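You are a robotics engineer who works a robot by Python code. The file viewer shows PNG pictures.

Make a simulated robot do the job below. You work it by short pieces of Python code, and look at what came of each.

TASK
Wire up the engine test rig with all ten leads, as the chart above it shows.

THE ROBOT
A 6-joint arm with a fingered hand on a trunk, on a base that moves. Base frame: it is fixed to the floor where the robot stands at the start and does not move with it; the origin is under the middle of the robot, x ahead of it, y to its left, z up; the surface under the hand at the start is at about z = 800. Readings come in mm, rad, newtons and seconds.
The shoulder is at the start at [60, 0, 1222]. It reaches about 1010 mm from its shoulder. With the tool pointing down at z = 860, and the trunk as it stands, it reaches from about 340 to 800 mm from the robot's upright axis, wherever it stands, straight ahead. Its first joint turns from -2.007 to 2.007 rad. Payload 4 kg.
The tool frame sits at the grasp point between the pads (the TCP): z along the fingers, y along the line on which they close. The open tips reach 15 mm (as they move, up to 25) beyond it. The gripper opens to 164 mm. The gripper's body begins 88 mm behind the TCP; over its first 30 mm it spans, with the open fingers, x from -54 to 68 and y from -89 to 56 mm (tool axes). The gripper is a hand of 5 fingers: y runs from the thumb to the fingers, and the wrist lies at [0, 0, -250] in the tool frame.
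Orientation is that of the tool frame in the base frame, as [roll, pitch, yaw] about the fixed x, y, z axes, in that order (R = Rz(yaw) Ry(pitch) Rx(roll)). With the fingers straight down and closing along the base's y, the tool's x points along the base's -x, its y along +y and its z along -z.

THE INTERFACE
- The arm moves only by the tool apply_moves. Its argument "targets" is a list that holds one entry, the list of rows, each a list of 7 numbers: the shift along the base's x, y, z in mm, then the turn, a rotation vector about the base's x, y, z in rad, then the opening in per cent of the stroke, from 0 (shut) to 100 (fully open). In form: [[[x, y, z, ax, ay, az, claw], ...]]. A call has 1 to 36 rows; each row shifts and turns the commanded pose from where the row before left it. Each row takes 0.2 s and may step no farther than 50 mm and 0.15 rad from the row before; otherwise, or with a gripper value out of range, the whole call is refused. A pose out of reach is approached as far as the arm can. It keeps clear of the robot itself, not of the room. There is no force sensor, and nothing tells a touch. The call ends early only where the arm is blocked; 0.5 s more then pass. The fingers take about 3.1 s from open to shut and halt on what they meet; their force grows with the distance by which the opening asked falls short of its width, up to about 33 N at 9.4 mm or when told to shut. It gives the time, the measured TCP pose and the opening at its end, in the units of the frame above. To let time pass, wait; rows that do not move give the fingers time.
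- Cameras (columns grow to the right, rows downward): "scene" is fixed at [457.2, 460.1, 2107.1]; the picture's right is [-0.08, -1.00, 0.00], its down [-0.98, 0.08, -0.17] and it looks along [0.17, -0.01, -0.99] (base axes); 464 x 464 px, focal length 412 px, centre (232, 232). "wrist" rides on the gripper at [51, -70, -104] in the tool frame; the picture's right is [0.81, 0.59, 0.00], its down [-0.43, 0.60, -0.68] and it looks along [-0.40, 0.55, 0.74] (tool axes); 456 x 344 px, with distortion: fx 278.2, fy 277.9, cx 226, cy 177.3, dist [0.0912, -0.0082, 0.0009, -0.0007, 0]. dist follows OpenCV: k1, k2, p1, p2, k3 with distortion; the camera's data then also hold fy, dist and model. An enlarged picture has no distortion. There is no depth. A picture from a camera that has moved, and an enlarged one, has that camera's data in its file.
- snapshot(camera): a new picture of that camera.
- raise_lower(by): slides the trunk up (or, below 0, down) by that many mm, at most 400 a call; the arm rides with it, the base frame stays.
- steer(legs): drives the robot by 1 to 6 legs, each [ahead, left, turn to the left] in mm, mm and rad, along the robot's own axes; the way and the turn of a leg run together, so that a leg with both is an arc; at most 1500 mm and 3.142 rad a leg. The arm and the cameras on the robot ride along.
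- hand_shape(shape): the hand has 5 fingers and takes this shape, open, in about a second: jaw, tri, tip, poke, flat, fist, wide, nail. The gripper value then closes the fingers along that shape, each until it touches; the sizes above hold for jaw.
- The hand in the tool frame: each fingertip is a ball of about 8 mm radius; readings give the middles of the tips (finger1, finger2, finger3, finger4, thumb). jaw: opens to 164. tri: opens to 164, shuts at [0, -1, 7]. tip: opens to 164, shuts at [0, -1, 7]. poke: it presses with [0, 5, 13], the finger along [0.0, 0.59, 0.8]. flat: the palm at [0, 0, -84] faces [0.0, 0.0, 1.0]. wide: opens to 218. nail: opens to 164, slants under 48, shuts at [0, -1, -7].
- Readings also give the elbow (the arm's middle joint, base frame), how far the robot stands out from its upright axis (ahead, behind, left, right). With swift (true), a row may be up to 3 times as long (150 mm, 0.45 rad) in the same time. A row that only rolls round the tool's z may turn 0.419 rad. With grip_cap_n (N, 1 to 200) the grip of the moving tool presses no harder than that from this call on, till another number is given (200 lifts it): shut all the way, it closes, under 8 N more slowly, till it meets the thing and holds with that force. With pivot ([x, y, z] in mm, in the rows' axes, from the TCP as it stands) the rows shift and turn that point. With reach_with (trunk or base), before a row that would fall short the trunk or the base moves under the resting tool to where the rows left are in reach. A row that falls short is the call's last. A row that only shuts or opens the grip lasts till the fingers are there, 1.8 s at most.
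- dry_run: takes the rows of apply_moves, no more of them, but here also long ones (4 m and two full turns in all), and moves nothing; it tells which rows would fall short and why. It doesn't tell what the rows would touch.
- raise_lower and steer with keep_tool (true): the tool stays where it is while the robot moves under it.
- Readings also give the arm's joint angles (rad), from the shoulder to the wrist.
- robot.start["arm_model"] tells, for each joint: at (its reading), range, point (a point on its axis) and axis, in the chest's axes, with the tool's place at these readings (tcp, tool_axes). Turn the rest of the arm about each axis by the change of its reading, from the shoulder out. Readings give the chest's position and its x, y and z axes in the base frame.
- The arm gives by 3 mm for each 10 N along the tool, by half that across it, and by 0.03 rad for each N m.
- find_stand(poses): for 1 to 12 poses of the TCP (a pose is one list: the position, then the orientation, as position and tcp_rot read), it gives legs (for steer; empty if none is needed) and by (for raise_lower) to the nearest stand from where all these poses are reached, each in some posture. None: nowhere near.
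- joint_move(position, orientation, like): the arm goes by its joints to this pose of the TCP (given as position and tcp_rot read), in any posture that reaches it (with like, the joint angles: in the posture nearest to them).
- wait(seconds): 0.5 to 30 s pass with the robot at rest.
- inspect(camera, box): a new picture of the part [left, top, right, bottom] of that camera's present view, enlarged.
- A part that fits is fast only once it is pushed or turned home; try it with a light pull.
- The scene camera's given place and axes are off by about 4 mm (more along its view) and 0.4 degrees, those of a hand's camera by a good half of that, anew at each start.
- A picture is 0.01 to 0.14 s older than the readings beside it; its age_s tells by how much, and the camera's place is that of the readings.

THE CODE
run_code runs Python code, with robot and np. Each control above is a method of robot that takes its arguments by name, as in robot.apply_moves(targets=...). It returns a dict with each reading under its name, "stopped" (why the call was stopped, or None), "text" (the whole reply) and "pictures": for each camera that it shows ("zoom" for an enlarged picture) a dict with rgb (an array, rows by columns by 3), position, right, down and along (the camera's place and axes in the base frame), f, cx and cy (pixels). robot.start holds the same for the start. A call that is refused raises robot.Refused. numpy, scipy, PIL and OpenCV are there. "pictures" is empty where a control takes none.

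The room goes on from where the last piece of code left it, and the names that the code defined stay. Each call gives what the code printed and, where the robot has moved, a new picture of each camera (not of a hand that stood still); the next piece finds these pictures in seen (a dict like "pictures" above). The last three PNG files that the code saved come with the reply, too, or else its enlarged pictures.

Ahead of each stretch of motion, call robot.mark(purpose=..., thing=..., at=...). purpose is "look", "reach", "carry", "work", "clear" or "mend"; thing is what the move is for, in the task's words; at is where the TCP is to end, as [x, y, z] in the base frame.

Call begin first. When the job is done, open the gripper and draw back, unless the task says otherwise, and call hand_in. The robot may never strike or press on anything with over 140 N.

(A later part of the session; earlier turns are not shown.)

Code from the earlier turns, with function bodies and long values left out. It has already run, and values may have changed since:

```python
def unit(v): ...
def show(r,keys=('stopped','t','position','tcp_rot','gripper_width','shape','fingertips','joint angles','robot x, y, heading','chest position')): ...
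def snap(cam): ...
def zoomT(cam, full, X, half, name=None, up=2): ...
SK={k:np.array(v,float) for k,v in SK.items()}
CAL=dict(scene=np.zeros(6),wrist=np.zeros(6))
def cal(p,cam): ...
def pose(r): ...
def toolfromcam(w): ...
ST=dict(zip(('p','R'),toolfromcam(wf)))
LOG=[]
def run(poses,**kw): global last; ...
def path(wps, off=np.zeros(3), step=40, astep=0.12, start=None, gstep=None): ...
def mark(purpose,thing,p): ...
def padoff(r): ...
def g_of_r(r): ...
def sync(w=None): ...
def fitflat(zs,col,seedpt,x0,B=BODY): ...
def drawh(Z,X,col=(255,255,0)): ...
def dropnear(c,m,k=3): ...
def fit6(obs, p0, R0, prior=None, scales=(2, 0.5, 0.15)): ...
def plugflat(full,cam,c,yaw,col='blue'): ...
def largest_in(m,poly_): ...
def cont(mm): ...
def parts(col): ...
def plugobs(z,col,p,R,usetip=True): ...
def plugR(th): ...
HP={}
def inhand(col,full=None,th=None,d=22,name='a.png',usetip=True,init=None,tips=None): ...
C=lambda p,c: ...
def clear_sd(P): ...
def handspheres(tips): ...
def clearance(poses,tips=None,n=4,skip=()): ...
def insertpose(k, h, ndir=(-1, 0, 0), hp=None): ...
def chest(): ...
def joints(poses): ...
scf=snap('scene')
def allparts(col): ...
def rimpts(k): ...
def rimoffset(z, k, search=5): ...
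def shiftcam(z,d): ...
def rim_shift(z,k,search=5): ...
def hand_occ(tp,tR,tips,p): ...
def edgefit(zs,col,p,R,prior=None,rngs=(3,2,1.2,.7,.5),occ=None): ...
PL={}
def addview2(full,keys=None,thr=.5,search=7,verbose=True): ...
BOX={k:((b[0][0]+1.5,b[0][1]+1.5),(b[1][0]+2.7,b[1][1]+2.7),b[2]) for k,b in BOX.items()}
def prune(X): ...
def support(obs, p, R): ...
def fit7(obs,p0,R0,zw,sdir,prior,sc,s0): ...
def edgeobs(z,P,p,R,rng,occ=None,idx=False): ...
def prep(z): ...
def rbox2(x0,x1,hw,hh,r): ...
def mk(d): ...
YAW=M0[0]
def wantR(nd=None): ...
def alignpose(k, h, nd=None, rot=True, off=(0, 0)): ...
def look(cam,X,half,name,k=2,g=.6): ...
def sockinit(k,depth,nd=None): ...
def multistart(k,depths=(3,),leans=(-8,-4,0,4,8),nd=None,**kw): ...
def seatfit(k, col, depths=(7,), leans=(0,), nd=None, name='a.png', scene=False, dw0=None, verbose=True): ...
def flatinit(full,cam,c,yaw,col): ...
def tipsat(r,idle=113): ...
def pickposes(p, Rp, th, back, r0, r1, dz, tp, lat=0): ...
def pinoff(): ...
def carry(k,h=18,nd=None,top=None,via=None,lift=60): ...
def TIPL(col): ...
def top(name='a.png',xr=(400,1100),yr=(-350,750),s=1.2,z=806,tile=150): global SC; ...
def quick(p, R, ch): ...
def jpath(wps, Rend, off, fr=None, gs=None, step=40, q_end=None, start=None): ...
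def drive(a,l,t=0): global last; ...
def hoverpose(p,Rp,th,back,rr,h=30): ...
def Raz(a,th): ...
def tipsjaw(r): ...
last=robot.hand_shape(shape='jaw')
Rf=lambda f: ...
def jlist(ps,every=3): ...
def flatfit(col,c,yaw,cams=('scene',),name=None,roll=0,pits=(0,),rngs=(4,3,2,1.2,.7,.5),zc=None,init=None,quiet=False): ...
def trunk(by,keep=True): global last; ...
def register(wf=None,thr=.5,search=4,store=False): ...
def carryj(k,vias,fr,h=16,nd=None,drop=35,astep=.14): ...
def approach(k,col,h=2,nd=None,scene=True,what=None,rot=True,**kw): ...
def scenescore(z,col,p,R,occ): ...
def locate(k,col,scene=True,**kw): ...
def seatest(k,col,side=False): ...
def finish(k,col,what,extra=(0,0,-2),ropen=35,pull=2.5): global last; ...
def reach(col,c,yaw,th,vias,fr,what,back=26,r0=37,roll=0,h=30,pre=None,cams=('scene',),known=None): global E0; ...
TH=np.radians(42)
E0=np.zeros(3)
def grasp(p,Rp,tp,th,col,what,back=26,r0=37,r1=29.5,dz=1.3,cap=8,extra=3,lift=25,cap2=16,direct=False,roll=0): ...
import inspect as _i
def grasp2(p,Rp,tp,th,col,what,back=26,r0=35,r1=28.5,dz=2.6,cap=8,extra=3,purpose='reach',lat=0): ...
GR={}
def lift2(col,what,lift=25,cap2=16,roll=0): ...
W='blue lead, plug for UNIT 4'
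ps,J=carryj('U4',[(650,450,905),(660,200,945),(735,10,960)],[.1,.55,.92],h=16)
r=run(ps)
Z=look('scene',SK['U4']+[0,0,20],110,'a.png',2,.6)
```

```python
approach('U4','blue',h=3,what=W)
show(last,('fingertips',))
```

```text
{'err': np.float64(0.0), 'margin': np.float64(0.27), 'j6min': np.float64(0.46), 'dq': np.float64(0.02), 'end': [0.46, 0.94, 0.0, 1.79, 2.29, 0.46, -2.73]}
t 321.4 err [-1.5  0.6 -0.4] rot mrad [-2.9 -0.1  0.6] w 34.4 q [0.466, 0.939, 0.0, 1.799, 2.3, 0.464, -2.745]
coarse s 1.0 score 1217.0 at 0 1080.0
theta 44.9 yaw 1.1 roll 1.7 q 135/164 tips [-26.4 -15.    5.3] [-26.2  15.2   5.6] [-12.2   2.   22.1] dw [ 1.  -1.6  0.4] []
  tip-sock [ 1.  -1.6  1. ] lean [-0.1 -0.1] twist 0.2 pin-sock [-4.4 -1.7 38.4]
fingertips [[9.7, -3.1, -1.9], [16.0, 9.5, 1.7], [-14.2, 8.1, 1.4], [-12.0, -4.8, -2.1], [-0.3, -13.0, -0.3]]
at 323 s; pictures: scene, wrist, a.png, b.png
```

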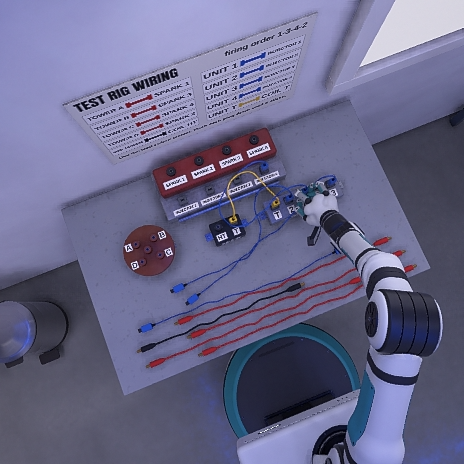

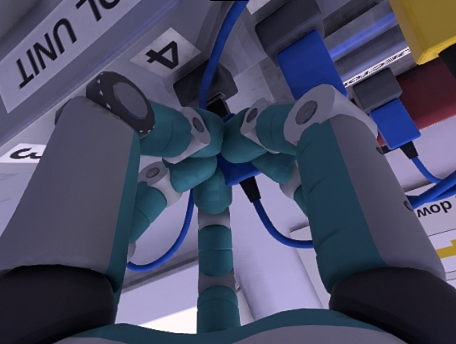

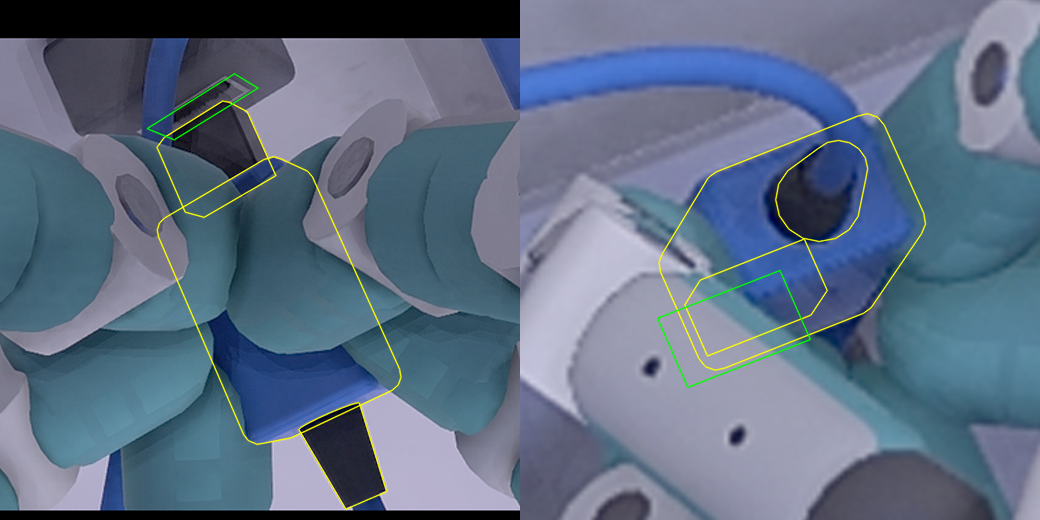

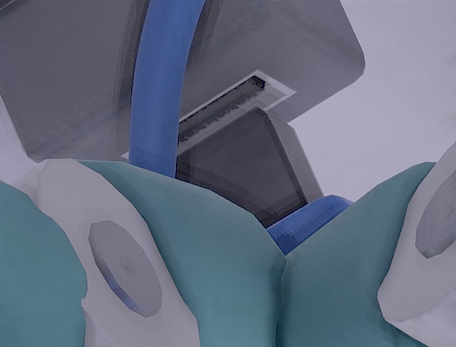

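```python
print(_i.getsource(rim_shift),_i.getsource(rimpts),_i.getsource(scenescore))
wf=snap('wrist');z=cal(zoomT('wrist',cal(wf,'wrist'),SK['U4'],25),'wrist')
d,sc=rim_shift(z,'U4',2.5);print(d,sc)
locate('U4','blue',scene=False,rim=False,dw0=d,rngs=(1.2,.8,.6,.5))
w=cal(PL['wf'],'wrist');sd=unit(SK['U4']-w['position']);zz=cal(zoomT('scene',cal(scf,'scene'),PL['p']-12*PL['R'][:,0],40),'scene')
print([(s,scenescore(zz,'blue',PL['p']+s*sd,PL['R'],None)) for s in np.arange(-3,3.1,.5)])
```

```text
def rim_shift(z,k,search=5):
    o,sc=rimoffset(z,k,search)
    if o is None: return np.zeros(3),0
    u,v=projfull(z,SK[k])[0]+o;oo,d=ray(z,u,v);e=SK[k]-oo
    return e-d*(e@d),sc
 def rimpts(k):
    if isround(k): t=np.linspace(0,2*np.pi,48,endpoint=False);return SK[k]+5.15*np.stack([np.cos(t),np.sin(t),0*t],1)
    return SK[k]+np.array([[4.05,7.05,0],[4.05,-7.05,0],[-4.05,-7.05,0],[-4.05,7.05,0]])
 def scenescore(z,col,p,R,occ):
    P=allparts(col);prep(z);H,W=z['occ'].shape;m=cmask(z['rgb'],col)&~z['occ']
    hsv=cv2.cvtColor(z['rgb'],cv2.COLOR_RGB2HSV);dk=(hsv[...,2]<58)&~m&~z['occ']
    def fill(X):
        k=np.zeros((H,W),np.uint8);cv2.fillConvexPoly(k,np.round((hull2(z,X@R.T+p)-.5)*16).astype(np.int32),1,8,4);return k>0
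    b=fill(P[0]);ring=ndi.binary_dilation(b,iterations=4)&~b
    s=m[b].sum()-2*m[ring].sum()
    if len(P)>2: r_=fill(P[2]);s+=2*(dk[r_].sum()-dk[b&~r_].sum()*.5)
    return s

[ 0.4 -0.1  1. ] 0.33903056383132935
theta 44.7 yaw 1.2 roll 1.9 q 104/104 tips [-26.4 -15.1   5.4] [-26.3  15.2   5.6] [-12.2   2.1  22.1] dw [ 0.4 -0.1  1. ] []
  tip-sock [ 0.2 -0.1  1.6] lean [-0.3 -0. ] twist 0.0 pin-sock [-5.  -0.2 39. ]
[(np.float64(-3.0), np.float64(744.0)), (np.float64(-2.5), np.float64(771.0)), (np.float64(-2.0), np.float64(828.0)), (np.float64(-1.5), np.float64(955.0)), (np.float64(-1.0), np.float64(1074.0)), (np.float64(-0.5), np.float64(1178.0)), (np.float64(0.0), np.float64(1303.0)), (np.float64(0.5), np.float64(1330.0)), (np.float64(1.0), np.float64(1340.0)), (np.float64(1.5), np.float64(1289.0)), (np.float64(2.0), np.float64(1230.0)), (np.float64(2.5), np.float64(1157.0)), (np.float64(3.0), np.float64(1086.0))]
at 326 s; pictures: a.png
```

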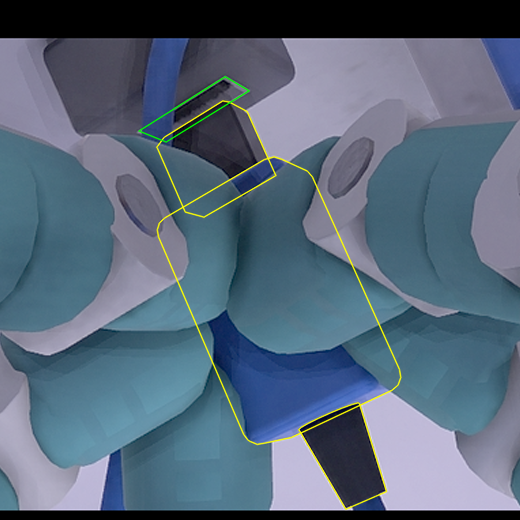

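```python
p0=ST['p'].copy();R=ST['R'];Eh=pose(last)[0]-p0
ps=[(p0+[-.6,.2,-1.2],R,0),(p0+[-.6,.2,-4],R,0),(p0+[-.5,.2,-7],R,0),(p0+[-.4,.2,-9.5],R,0)]
mark('work',W,ps[-1][0]);r=run(ps);show(r,('fingertips',));print(Eh)
def seat2(k,col,thr=.28):
    wf=snap('wrist');dw,ks=register(wf,thr=.4,search=3.5)
    if not ks:
        z=cal(zoomT('wrist',cal(wf,'wrist'),SK[k],25),'wrist');dw,sc=rim_shift(z,k,2.5);ks=round(sc,2)
        if sc<thr: dw=PL['dw']
    locate(k,col,scene=False,rim=False,dw0=dw,rngs=(2,1.5,1.2,.8,.6,.5));print(ks)
    look('wrist',SK[k]+[0,0,4],16,'b.png',1,.5)
seat2('U4','blue')
```

```text
t 327.2 err [-0.1  0.3  3.2] rot mrad [-3.7 -5.1  1.7] w 34.9 q [0.466, 0.958, 0.0, 1.791, 2.316, 0.475, -2.765]
fingertips [[9.7, -3.1, -1.9], [16.0, 9.5, 1.7], [-14.2, 9.3, 1.6], [-10.9, -3.7, -1.1], [-0.3, -13.0, -0.3]]
[-1.5  0.6 -0.4]
theta 43.8 yaw 1.4 roll 0.7 q 93/93 tips [-25.9 -15.1   5.2] [-26.6  15.1   5.1] [-11.4   1.8  22. ] dw [-0.1  2.7  0.1] []
  tip-sock [-1.3  3.  -5.7] lean [-1.1  0.3] twist 1.2 pin-sock [-5.7  2.7 31.6]
['S4']
at 328 s; pictures: scene, wrist, a.png, b.png
```

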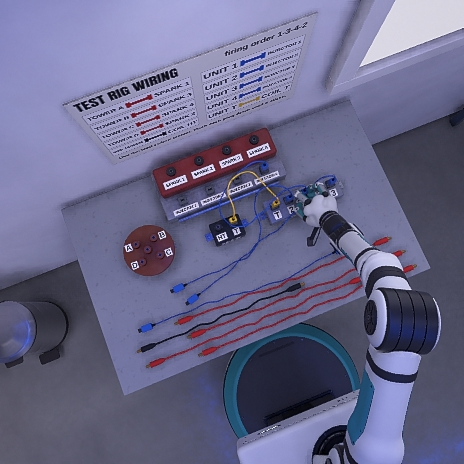

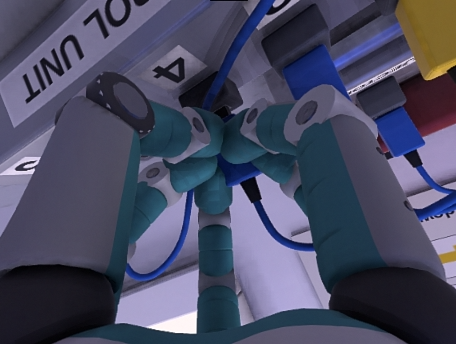

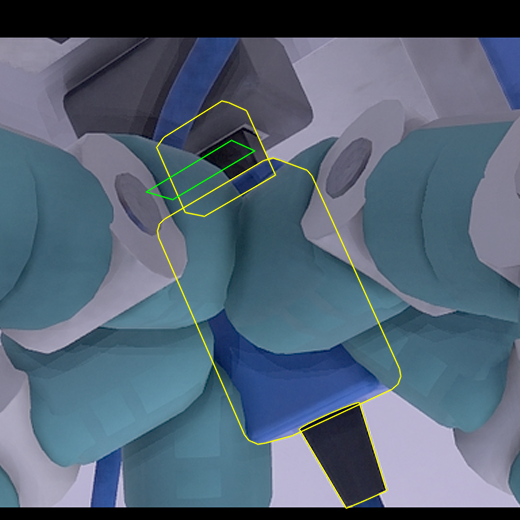

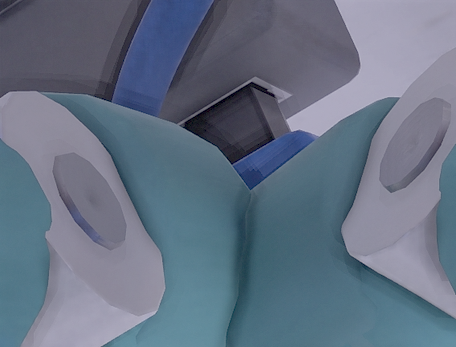

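```python
p0=ST['p'].copy();R=ST['R']
ps=[(p0+np.array([1.5,0,-13])*f,R,0) for f in (.12,.35,.6,.82,1)]
mark('work',W,ps[-1][0]);r=run(ps,grip_cap_n=22);show(r,('fingertips',))
locate('U4','blue',scene=False,rim=False,dw0=np.array([.4,-.1,1]),rngs=(2,1.5,1.2,.8,.6,.5));look('wrist',SK['U4']+[0,0,4],20,'b.png',1,.5)
```

```text
t 330.1 err [-2.1 -0.5  9. ] rot mrad [ -5.4 -13.2   1.8] w 34.5 q [0.466, 0.983, 0.0, 1.775, 2.339, 0.485, -2.786]
fingertips [[5.9, -0.6, -4.9], [17.3, 8.9, 2.1], [-12.3, 8.5, 1.0], [-10.4, -3.0, -1.8], [0.2, -10.2, -1.7]]
theta 48.4 yaw -4.9 roll 2.2 q 86/91 tips [-25.1 -14.4   4.1] [-23.2  15.2   4. ] [-13.9   2.4  20.2] dw [ 0.4 -0.1  1. ] []
  tip-sock [  3.   -3.4 -10.4] lean [ 4.1 -6. ] twist -0.2 pin-sock [-3.5 -0.1 24.3]
at 331 s; pictures: scene, wrist, a.png, b.png
```

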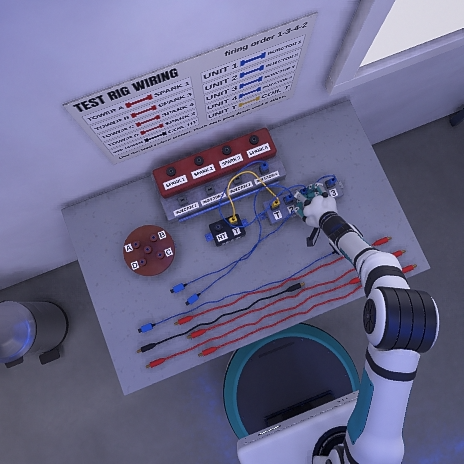

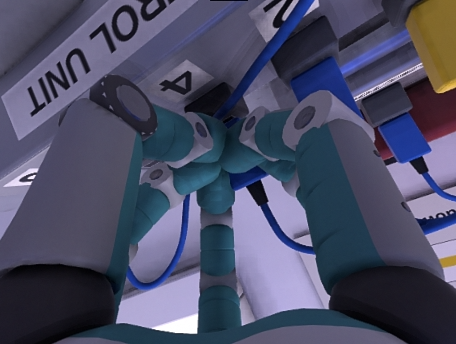

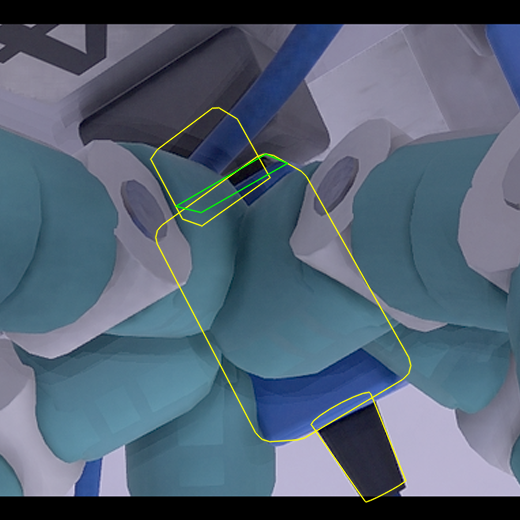

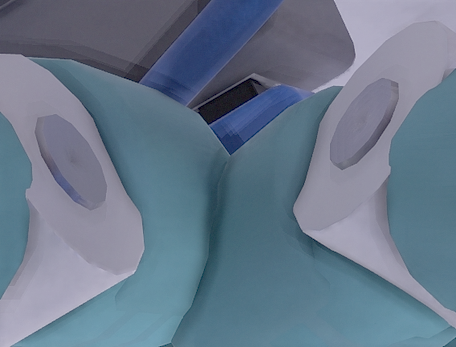

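```python
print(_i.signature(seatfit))
x=seatfit('U4','blue',dw0=np.array([.4,-.1,1]))
print(E0)
```

```text
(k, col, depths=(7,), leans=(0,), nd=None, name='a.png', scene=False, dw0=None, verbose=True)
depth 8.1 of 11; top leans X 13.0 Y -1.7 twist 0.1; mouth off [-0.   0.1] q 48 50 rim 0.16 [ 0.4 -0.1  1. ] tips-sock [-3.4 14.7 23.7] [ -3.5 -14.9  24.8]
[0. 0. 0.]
at 333 s; pictures: a.png
```

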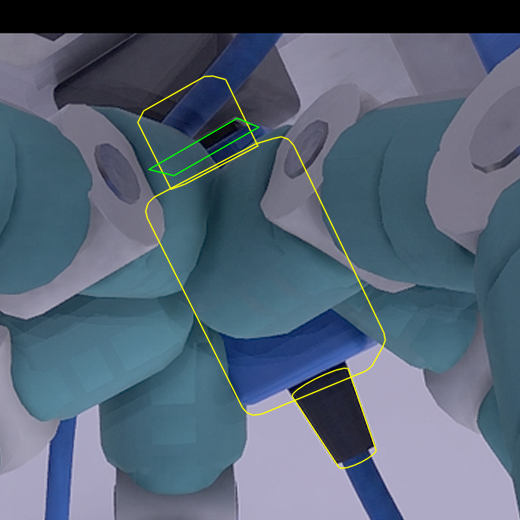

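```python
x=seatfit('U4','blue',dw0=np.array([.4,-.1,1]),scene=True,depths=(8,9.5,11),leans=(-4,0,4))
look('scene',SK['U4']+[0,0,20],30,'b.png',1,.6);
```

```text
depth 9.9 of 11; top leans X 3.8 Y 1.2 twist 0.1; mouth off [0.2 0. ] q 158 172 rim 0.17 [ 0.4 -0.1  1. ] tips-sock [-3.4 14.7 23.6] [ -3.5 -14.9  24.7]
at 338 s; pictures: a.png, b.png
```

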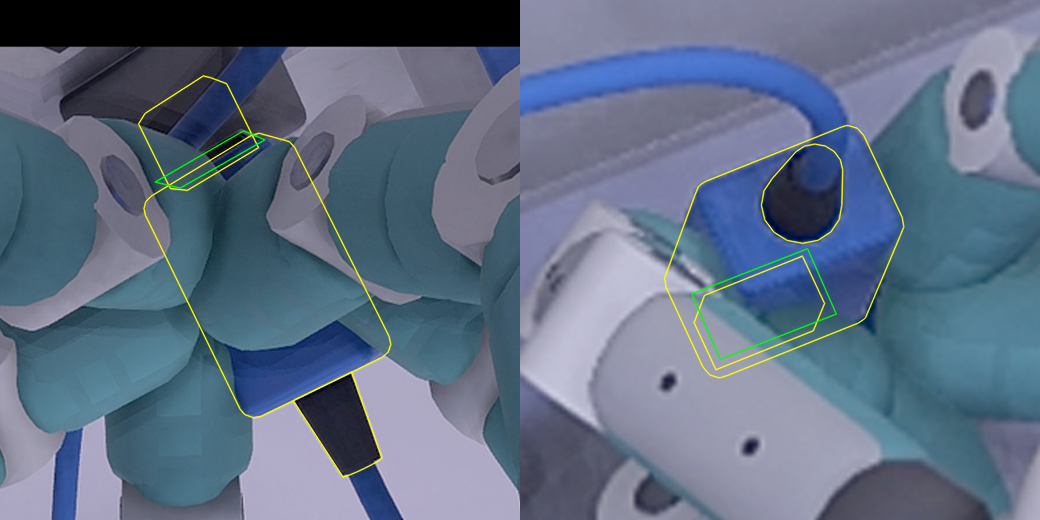

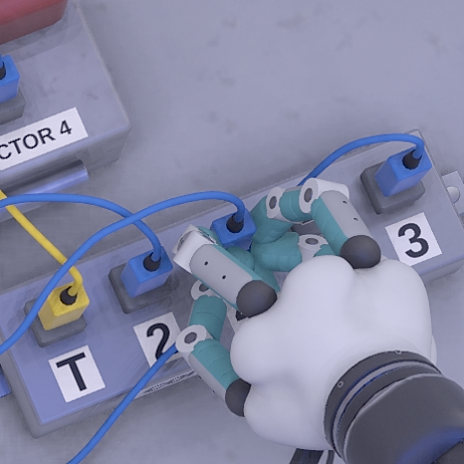

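```python
p0=ST['p'].copy();R=ST['R']
ps=[(p0+np.array([-2,-.6,-4])*f,R,0) for f in (.3,.7,1)]
mark('work',W,ps[-1][0]);r=run(ps);show(r,('fingertips',))
x=seatfit('U4','blue',dw0=np.array([.4,-.1,1]),scene=True,depths=(9.5,11.5),leans=(0,4));look('wrist',SK['U4']+[0,0,4],14,'b.png',1,.5);
```

```text
t 338.8 err [-1.6 -0.8  8.7] rot mrad [ -3.4 -14.1  -0.2] w 31.3 q [0.469, 0.99, 0.0, 1.775, 2.34, 0.492, -2.793]
fingertips [[5.2, -0.3, -4.9], [17.1, 8.4, 1.5], [-12.3, 8.5, 1.0], [-8.4, -3.0, -1.3], [-0.1, -9.0, -1.6]]
depth 12.0 of 11; top leans X 0.6 Y -1.1 twist 0.6; mouth off [-0.2 -0.3] q 131 171 rim 0.19 [ 0.4 -0.1  1. ] tips-sock [-7.7 13.5 20.1] [ -7.1 -15.9  21.1]
at 339 s; pictures: scene, wrist, a.png, b.png
```

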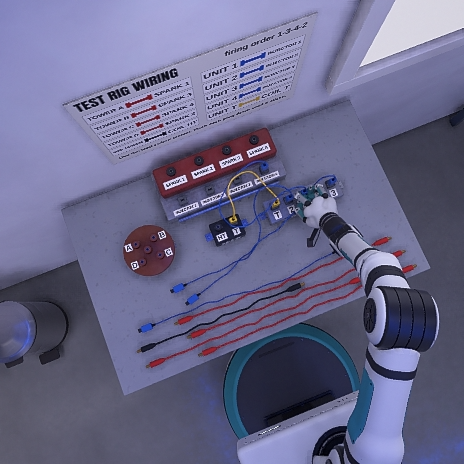

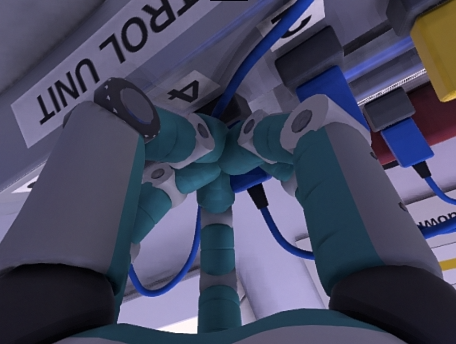

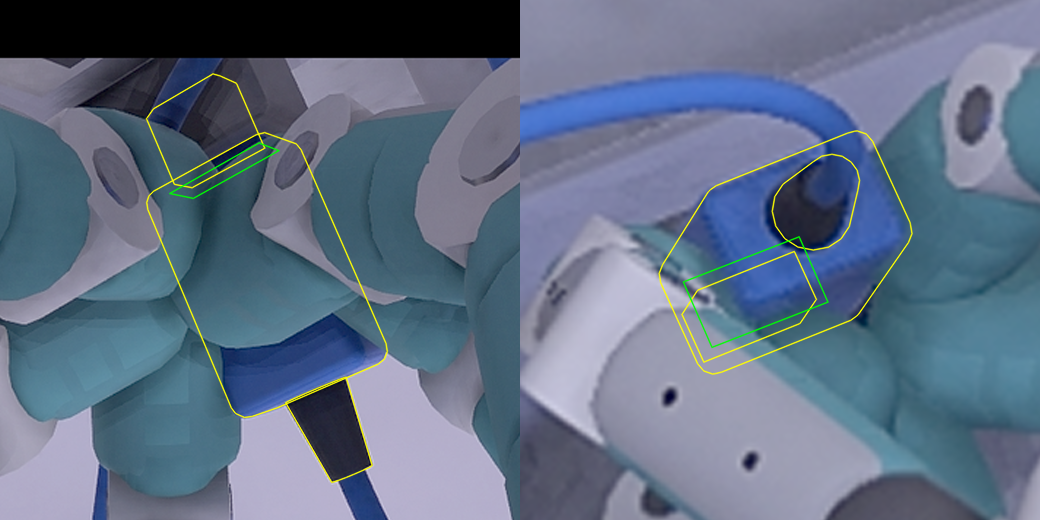

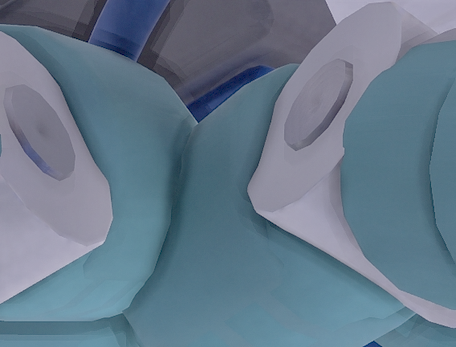

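```python
E0=np.array([-1,.3,.3])
finish('U4','blue',W,extra=None)
show(last,('fingertips',))
x=seatfit('U4','blue',dw0=np.array([.4,-.1,1]),scene=True,depths=(9.5,11.5),leans=(0,))
top('c.png',xr=(560,1080),yr=(-200,520),s=1.8,z=880)
```

```text
t 340.1 err [-1.1 -0.2 -0.2] rot mrad [-3.9  0.9  4.6] w 23.9 q [0.469, 0.97, 0.0, 1.789, 2.318, 0.476, -2.772]
t 341.4 err [ 0.  -0.2  0.8] rot mrad [-3.7 -3.1  2.6] w 53.5 q [0.482, 0.939, 0.0, 1.836, 2.327, 0.494, -2.793]
fingertips [[31.1, -10.6, 6.9], [18.9, 33.0, 6.4], [-19.9, 32.0, 6.6], [-31.6, -9.7, 6.2], [0.7, -34.3, 7.0]]
depth 10.9 of 11; top leans X -0.1 Y -1.2 twist -0.2; mouth off [ 0.2 -1.2] q 208 256 rim 0.44 [ 0.3 -0.4  1.2] tips-sock [ 1.  15.4 46. ] [  1.7 -23.4  45.9]
at 341 s; pictures: scene, wrist, b.png, a.png, c.png
```

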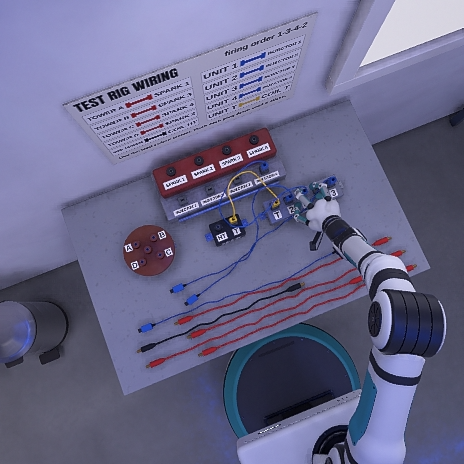

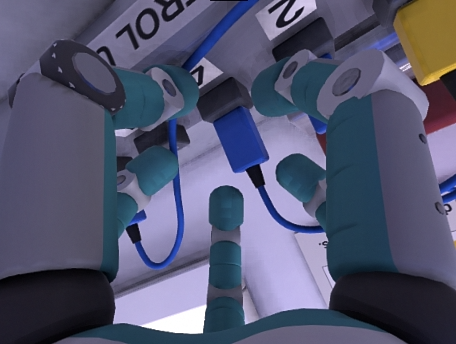

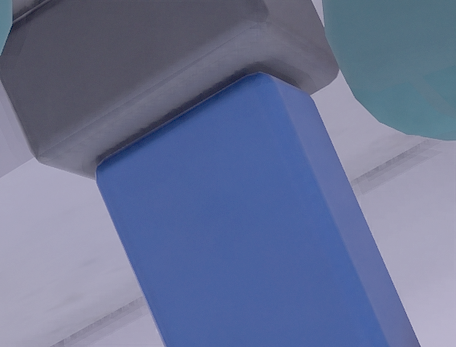

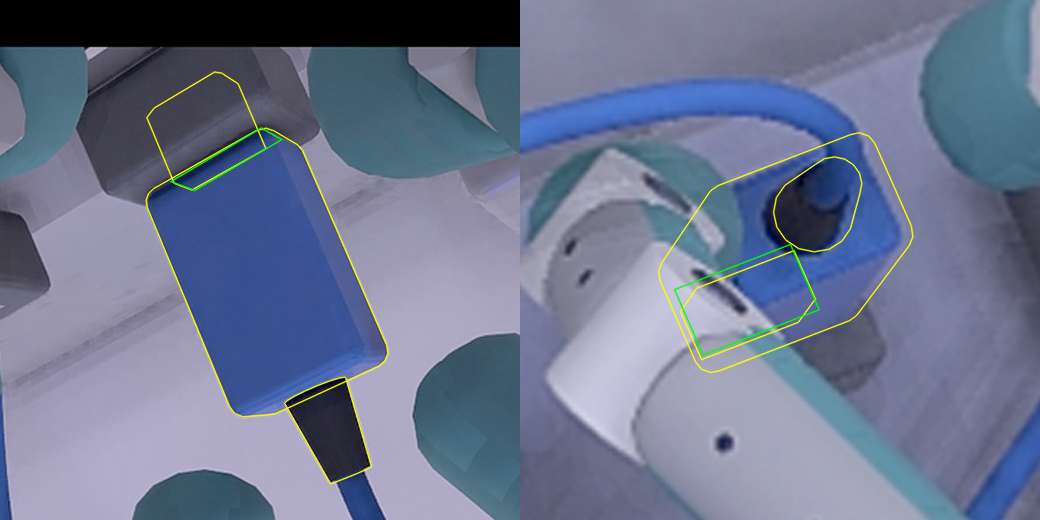

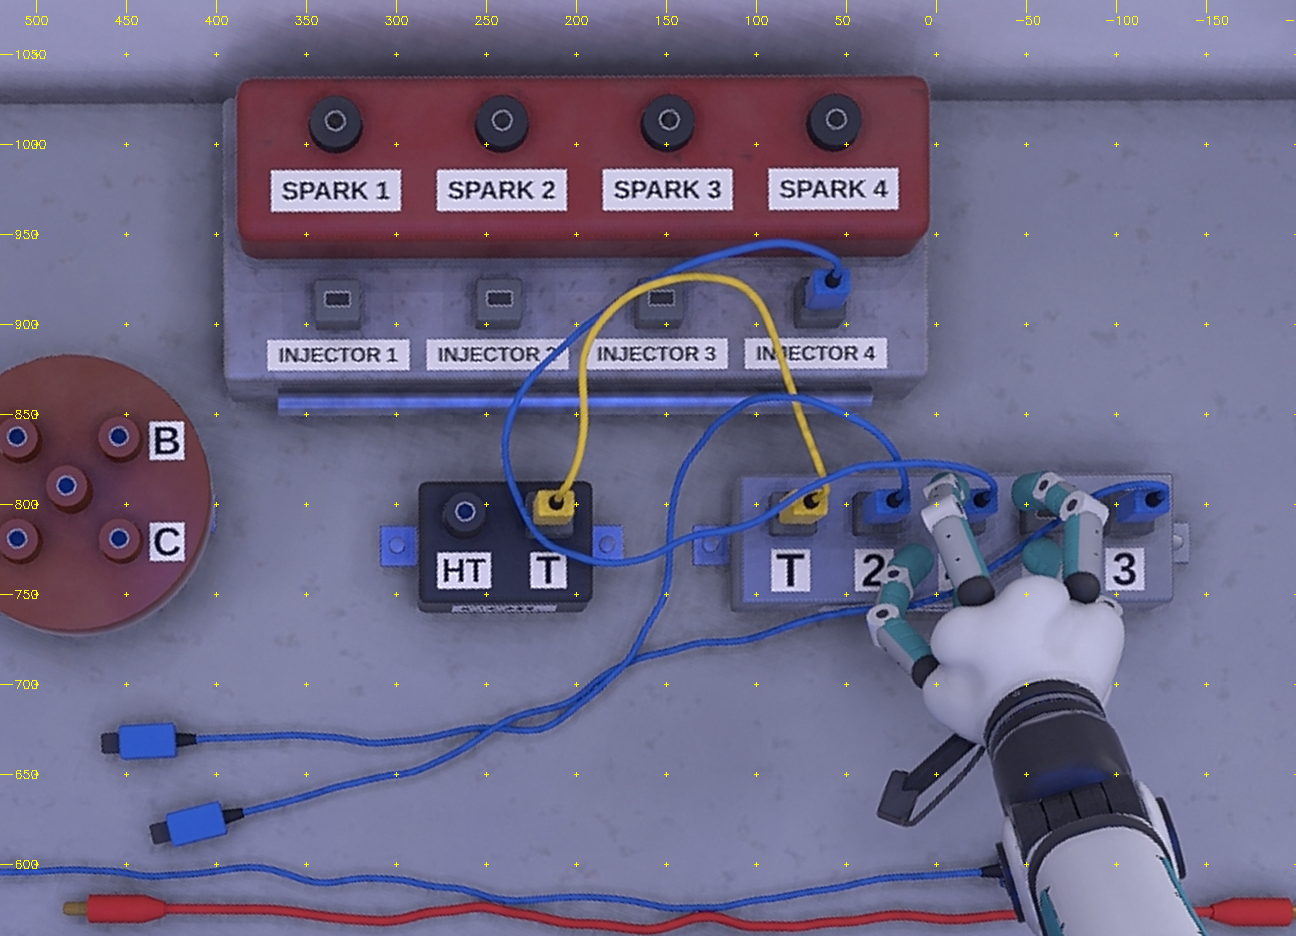

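```python
Z=look('scene',np.array([700,200,803]),75,'b.png',2,.7)
W='blue lead, plug for INJECTOR 3'
cur=ST['p']+ST['R']@padoff(35)
pS,RS=flatfit('blue',(627,413),np.radians(105),name='c.png')
pin,R=hoverpose(pS,RS,TH,26,35,30);print(pin)
Wp=jpath([cur+[-30,0,22],np.array([700,60,965.]),np.array([650,270,940.]),pin+[0,0,45]-8*RS[:,0],pin],R,padoff(35),[0,.2,.7,.97,1],[g_of_r(35)]*5)
ps=path(Wp,off=padoff(35),astep=.14);print(joints(ps),len(ps),clearance(ps[1:],tipsjaw(35)))
```

```text
flat blue [621.9 430.9 806.8] yaw 103.8 pitch 0.5 roll -2.7 q 122 172
[628.1 405.6 838.5]
{'err': np.float64(0.0), 'margin': np.float64(0.21), 'j6min': np.float64(0.5), 'dq': np.float64(0.26), 'end': [-0.12, 0.98, 0.0, 1.78, 1.08, 0.85, 0.52]} 19 [('table', (30.5, 'f2', 17)), ('plugU4', (38.1, 'f3', 0)), ('plugU2', (40.9, 'f2', 0)), ('unit', (47.0, 'f5', 0))]
at 341 s; pictures: b.png, c.png
```

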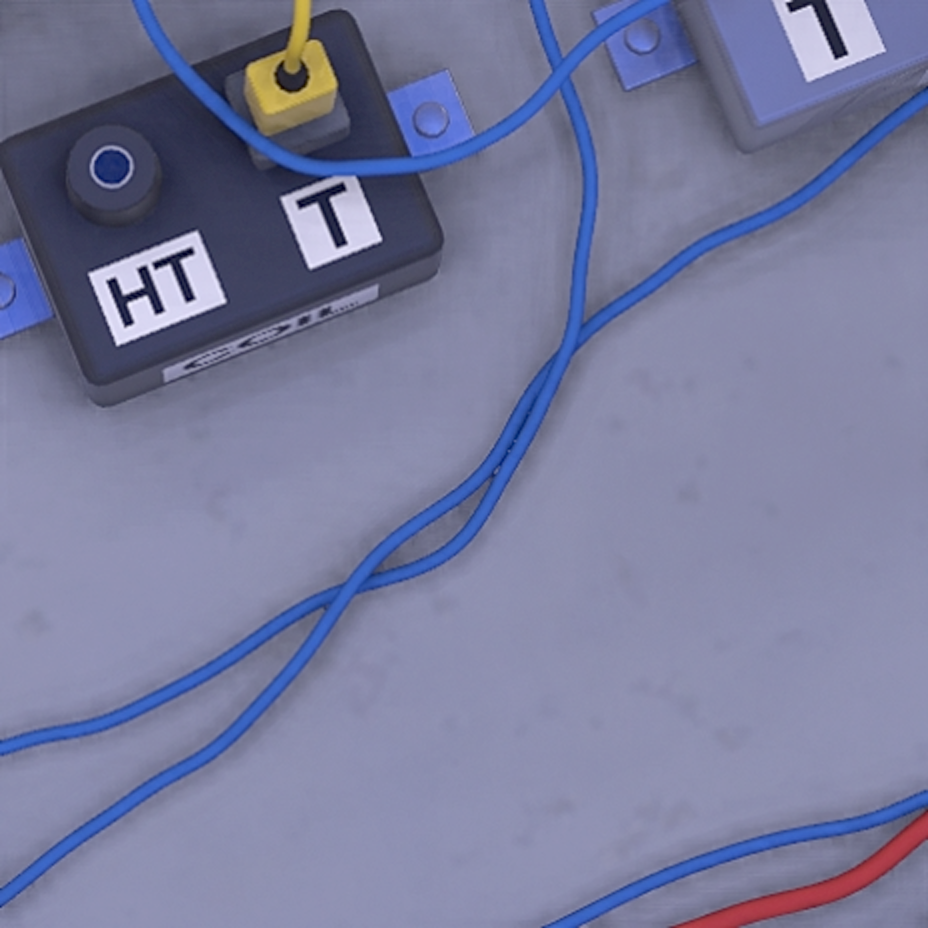

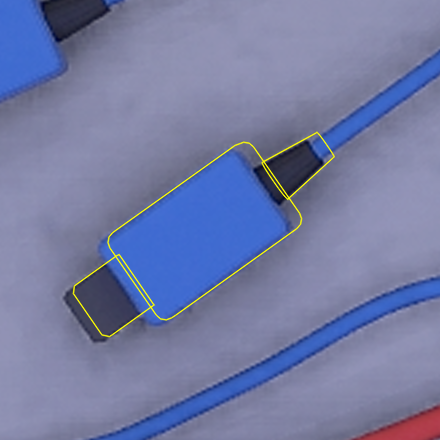

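```python
p,Rp,tp=reach('blue',(625.5,417),104,TH,[(700,60,965),(650,270,940)],[.2,.7],W,r0=35,pre=[cur+[-30,0,22]])
print(E0)
```

```text
flat blue [621.2 433.1 806.8] yaw 103.9 pitch -1.4 roll -2.1 q 182 227
{'err': np.float64(0.0), 'margin': np.float64(0.19), 'j6min': np.float64(0.5), 'dq': np.float64(0.27), 'end': [-0.13, 0.98, 0.0, 1.78, 1.08, 0.85, 0.52]} 20 [('plugU4', (26.7, 'f3', 0)), ('table', (30.5, 'f2', 18)), ('unit', (30.7, 'f5', 0)), ('plugU2', (31.1, 'f2', 0))] down: [('table', (0.5, 'f2', 0)), ('cap', (46.5, 'f1', 0)), ('TC', (76.3, 'f1', 0)), ('coil', (83.7, 'palm', 0))]
t 346.6 err [ 1.5  0.3 -1.1] rot mrad [-5.5 -0.4  9.2] w 54.7 q [-0.127, 0.976, 0.0, 1.778, 1.07, 0.853, 0.517]
flat blue [620.1 434.4 804.8] yaw 103.2 pitch -0.5 roll 0.6 q 205 205
[ 1.5  0.3 -1.1]
at 347 s; pictures: scene, wrist, c.png, a.png
```

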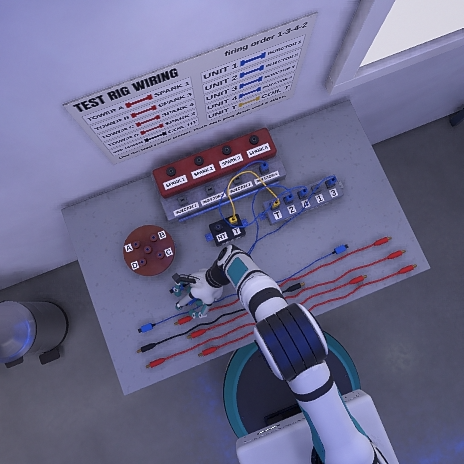

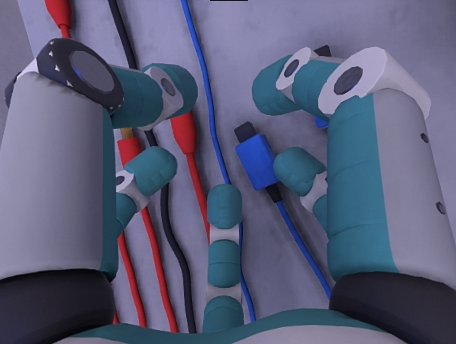

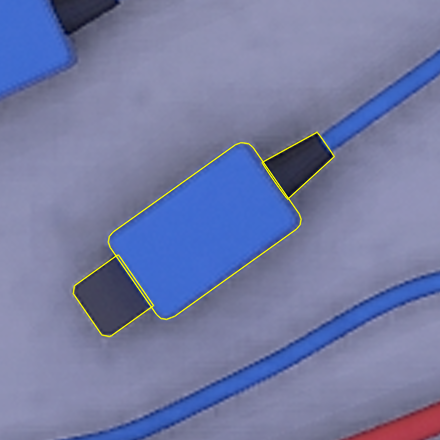

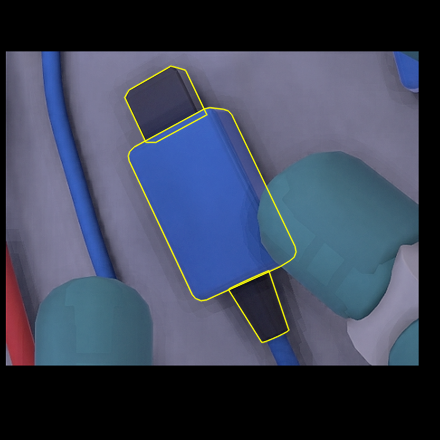

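```python
ok=grasp2(p,Rp,tp,TH,'blue',W,dz=2.2,extra=4.5)
if ok: lift2('blue',W,cap2=14);print(PL['p'])
else: look('wrist',p-Rp[:,0]*16,45,'a.png',1,.6)
```

```text
t 349.5 err [ 0.8 -0.   2. ] rot mrad [-9.4  2.9  4.2] w 23.5 q [-0.124, 1.058, 0.0, 1.738, 1.105, 0.826, 0.48]
fingertips [[15.9, -4.6, 6.9], [16.1, 22.0, 4.8], [-18.9, 21.1, 6.2], [-16.9, -5.2, 6.5], [0.2, -16.4, 7.0]]
squeeze on: False
at 350 s; pictures: scene, wrist, a.png
```

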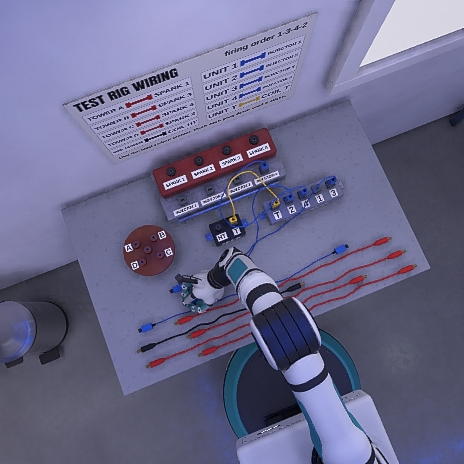

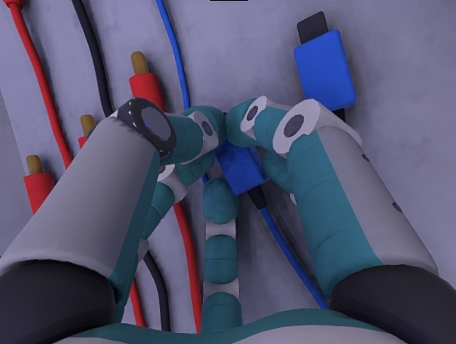

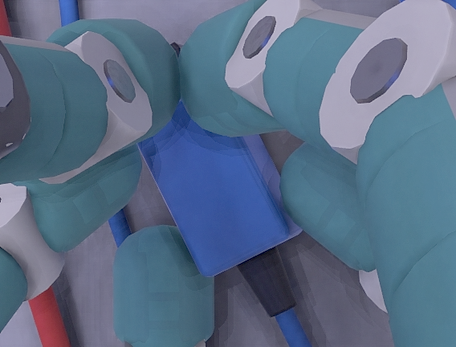

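```python
a,R=GR['a'],GR['R']
ps=[(a-[0,0,2.5],R,0),(a-[0,0,1],R,0),(a-[0,0,1],R,0),(a-[0,0,1],R,0)]
mark('reach',W,ps[-1][0]);r=run(ps,grip_cap_n=8);show(r,('fingertips',))
look('wrist',p-Rp[:,0]*16,45,'a.png',1,.6);
```

```text
t 350.9 err [-0.8  0.6  2.6] rot mrad [-4.   2.1  2.2] w 1.7 q [-0.124, 1.052, 0.0, 1.745, 1.112, 0.831, 0.473]
fingertips [[6.1, 4.1, 8.9], [16.3, 17.6, 4.9], [-15.9, 18.7, 5.6], [-6.8, 2.3, 10.2], [-0.9, -4.8, 8.3]]
at 351 s; pictures: scene, wrist, a.png
```

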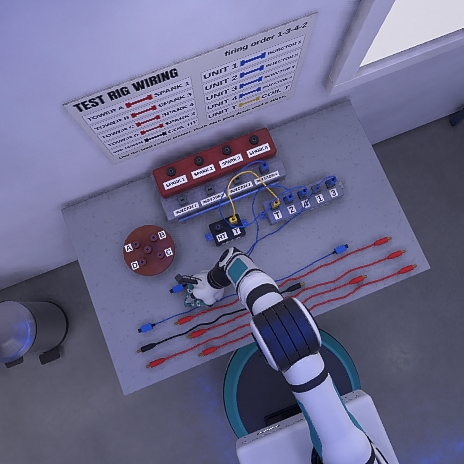

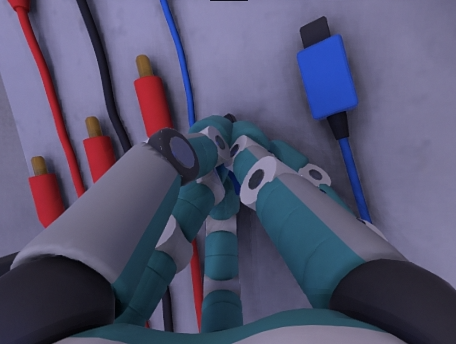

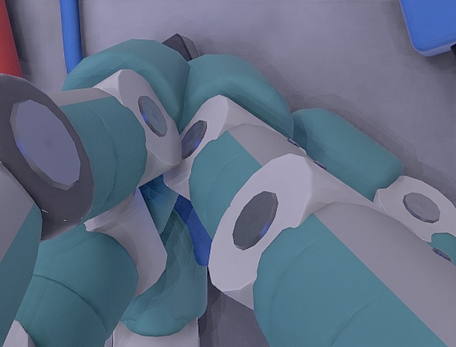

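```python
pm,Rm=pose(last);print('now',np.array(last['fingertips'])@Rm.T+pm)
pc,Rc_=toolfromcam(snap('wrist'));print('cam',np.array(last['fingertips'])@Rc_.T+pc)
f1=np.array([[15.9, -4.6, 6.9], [16.1, 22.0, 4.8], [-18.9, 21.1, 6.2], [-16.9, -5.2, 6.5], [0.2, -16.4, 7.0]])
L=LOG[-2];print('before',f1@L[3].T+L[2]);pc,Rc_=toolfromcam(L[4]);print('cam',f1@Rc_.T+pc)
print(p,tp,LOG[-3][0],LOG[-3][2])
# previous good grasp
f0=np.array([[19.2, -5.7, 2.1], [15.8, 17.3, 3.9], [-15.8, 16.4, 3.4], [-19.8, -5.9, 1.3], [0.0, -24.0, 3.9]])
for L in LOG[-14:-3]:
    if abs(L[0][1]-537)<25 and L[0][2]<835: print(L[0],f0@L[3].T+L[2])
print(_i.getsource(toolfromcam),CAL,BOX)
```

```text
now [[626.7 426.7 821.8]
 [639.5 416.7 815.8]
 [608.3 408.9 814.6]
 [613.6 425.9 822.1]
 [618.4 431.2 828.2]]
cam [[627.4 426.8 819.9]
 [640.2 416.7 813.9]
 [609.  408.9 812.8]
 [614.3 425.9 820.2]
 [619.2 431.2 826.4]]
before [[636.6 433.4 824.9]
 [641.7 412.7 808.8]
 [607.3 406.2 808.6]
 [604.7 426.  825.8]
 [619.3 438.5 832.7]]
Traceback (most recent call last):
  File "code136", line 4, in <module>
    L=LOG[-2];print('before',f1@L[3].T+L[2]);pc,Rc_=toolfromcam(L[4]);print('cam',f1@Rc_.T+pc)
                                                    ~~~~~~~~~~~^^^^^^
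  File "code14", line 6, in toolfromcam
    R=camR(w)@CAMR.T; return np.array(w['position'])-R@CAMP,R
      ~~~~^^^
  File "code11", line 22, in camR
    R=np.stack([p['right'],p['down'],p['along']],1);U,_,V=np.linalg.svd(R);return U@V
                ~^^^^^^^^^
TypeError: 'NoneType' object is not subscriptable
at 351 s; pictures: none, as the robot has not moved
```

```python
a,R=GR['a'],GR['R'];pin=a+R@padoff(28.5)
ps=[(pin+[0,0,h]-R@padoff(r_),R,g_of_r(r_)) for h,r_ in ((7,22),(9,28),(10,33),(10,35),(10,35))]
ps[0]=(a+[0,0,3],R,g_of_r(20));ps[1]=(a+[0,0,8],R,g_of_r(28))
mark('mend',W,ps[-1][0]);r=run(ps);show(r,('fingertips',))
wf=snap('wrist');tp,tR=toolfromcam(wf);p_=p.copy()
p,Rp=flatfit('blue',p[:2]-16.5*Rp[:2,0],np.arctan2(Rp[1,0],Rp[0,0]),cams=('wrist',),name='a.png',pits=(0,6))
print(np.array(last['fingertips'])@tR.T+tp)
```

```text
t 352.4 err [0.5 1.9 0.2] rot mrad [-5.   1.9  2.2] w 46.6 q [-0.133, 1.016, 0.0, 1.768, 1.108, 0.833, 0.492]
fingertips [[27.4, -9.4, 5.8], [16.9, 24.9, 3.7], [-17.4, 25.0, 4.0], [-28.2, -9.0, 6.6], [0.5, -30.6, 6.9]]
flat blue [621.  430.9 805.7] yaw 105.2 pitch 0.5 roll 0.3 q 194 196
[[646.8 443.4 845.2]
 [642.8 414.6 823.9]
 [609.3 406.9 823.8]
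 [592.7 430.8 844.6]
 [616.9 453.3 858.6]]
at 353 s; pictures: scene, wrist, a.png
```

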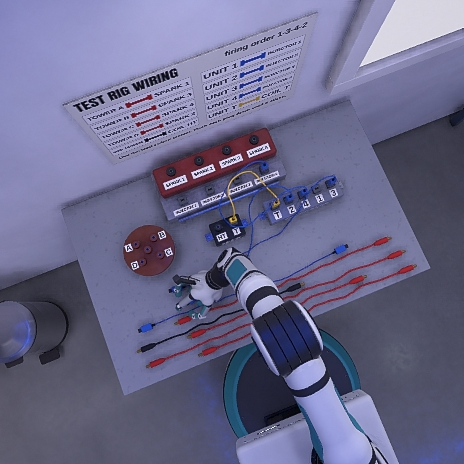

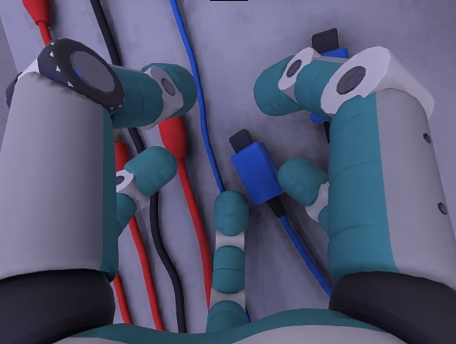

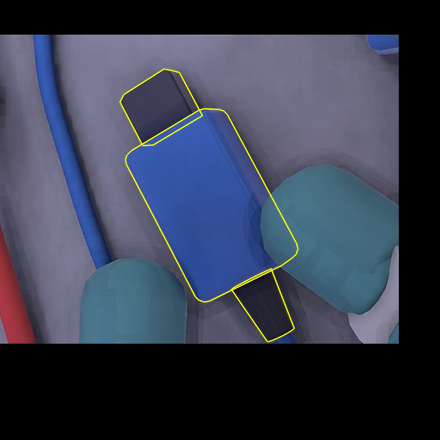

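```python
def grasp3(p,Rp,tp,th,col,what,back=26,r0=35,r1=26,dz=2.6,cap=8,extra=1,purpose='reach',lat=0):
    ps=pickposes(p,Rp,th,back,r0,r1,dz,tp,lat)
    a,R,g=ps[-1]
    ps+=[(a-[0,0,extra*.5],R,g_of_r(r1-2)),(a-[0,0,extra],R,0),(a-[0,0,extra],R,0)]
    mark(purpose,what,ps[-1][0]);r=run(ps,grip_cap_n=cap);show(r,('fingertips',))
    HP['col']=col;GR.update(a=a,R=R,th=th,back=back)
    ft=np.array(r['fingertips']);ok=ft[4,2]<5.5 and max(ft[1,1],ft[2,1])<21
    print('squeeze on:',ok);return ok
ok=grasp3(p,Rp,tp,TH,'blue',W,purpose='mend')
if ok: lift2('blue',W,cap2=14);print(PL['p'])
else: look('wrist',p-Rp[:,0]*16,45,'a.png',1,.6)
```

```text
t 360.4 err [ 0.  -0.3  1.8] rot mrad [-3.6  0.   5.8] w 29.3 q [-0.112, 1.068, 0.0, 1.717, 1.063, 0.852, 0.476]
fingertips [[12.0, -3.4, 1.8], [16.1, 12.0, 4.2], [-15.6, 13.0, 3.6], [-12.3, -3.7, 1.7], [-0.3, -14.4, 2.8]]
squeeze on: True
t 361.8 err [-0.8  1.8 -0.3] rot mrad [-3.6  0.   5.8] w 27.6 q [-0.113, 1.002, 0.0, 1.758, 1.047, 0.862, 0.504]
fingertips [[12.0, -3.4, 1.8], [15.0, 9.4, 2.7], [-15.8, 11.4, 3.1], [-11.9, -4.2, 1.6], [0.2, -11.1, 1.5]]
theta 49.7 yaw -0.8 roll -2.9 q 97/98 tips [-27.2 -15.4   3.5] [-27.8  15.4   3.3] [-14.7  -1.7  20.6] dw [-0.  0. -0.] []
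[617.3 436.4 836.3]
at 362 s; pictures: scene, wrist, a.png
```

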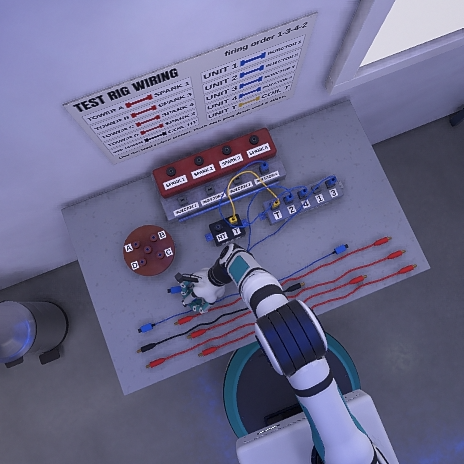

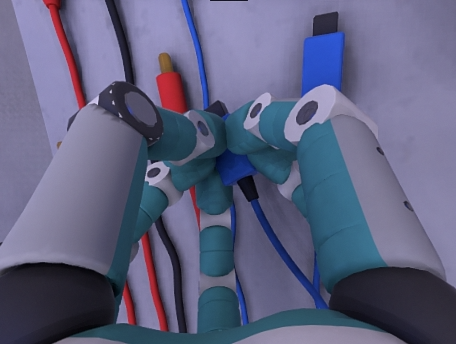

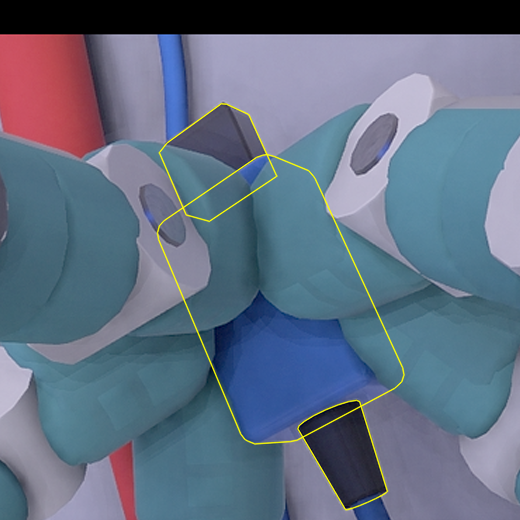

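```python
def carryj(k,vias,fr,h=16,nd=None,drop=35,astep=.14,dx=(-4,0)):
    pin=pinoff();R1=wantR(nd)@HP['R'].T;tgt=SK[k]+[0,0,h+TIPL(HP['col'])]-R1@HP['p']+R1@pin
    W=jpath([np.array(v,float) for v in vias]+[tgt+[dx[0],dx[1],drop],tgt],R1,pin,list(fr)+[1,1],[0]*(len(vias)+2));W[-1]=W[-1]+(18,)
    ps=path(W,off=pin,astep=astep);J=joints(ps);print(J,len(ps),clearance(ps[1:]),'seated:',clearance([(ps[-1][0]-[0,0,h+13],R1,0)]))
    return ps,J
def plugpath(ps,n=2):
    for q in ps[::n]+ps[-1:]: print((q[0]+q[1]@(HP['p']+HP['R'][:,0]*TIPL(HP['col']))).round(0),(q[1]@HP['R'][:,0]).round(2))
ps,J=carryj('I3',[(640,350,925),(720,200,1000),(850,155,1005)],[.15,.6,.95],h=16,dx=(-16,0));plugpath(ps);jlist(ps,3)
```

```text
{'err': np.float64(0.0), 'margin': np.float64(0.11), 'j6min': np.float64(0.07), 'dq': np.float64(0.44), 'end': [0.07, 0.92, 0.0, 1.59, 2.75, 0.08, -2.76]} 19 [('cover', (31.6, 'f2', 17)), ('I3', (34.6, 'f5', 17)), ('plugCT', (39.2, 'cam', 17)), ('plugI4', (51.2, 'f4', 17))] seated: [('I3', (7.3, 'f5', 0)), ('plugCT', (11.3, 'cam', 0)), ('cover', (20.3, 'f2', 0)), ('engine', (25.3, 'f5', 0))]
[618. 435. 850.] [-0.3  0.9 -0.1]
[635. 388. 908.] [-0.2  1.  -0.2]
[657. 342. 928.] [-0.2  0.9 -0.4]
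[683. 295. 943.] [-0.1  0.8 -0.6]
[710. 247. 960.] [-0.   0.7 -0.7]
[750. 210. 967.] [-0.   0.5 -0.9]
[802. 184. 966.] [-0.   0.3 -0.9]
[857. 159. 961.] [ 0.   0.1 -1. ]
[903. 153. 922.] [ 0.  0. -1.]
[914. 153. 897.] [ 0.  0. -1.]
[914. 153. 897.] [ 0.  0. -1.]
0 [-0.09, 0.94, 1.83, 1.1, 0.83, 0.41] 0.0
3 [0.02, 0.66, 2.09, 1.31, 0.67, -0.08] 0.0
6 [0.07, 0.53, 2.17, 1.47, 0.46, -0.54] 0.0
9 [0.13, 0.48, 2.23, 2.08, 0.39, -1.46] 0.0
12 [0.09, 0.58, 2.01, 2.2, 0.19, -1.91] 0.0
15 [0.07, 0.78, 1.73, 2.67, 0.08, -2.66] 0.0
18 [0.07, 0.92, 1.59, 2.75, 0.08, -2.76] 0.0
at 362 s; pictures: none, as the robot has not moved
```

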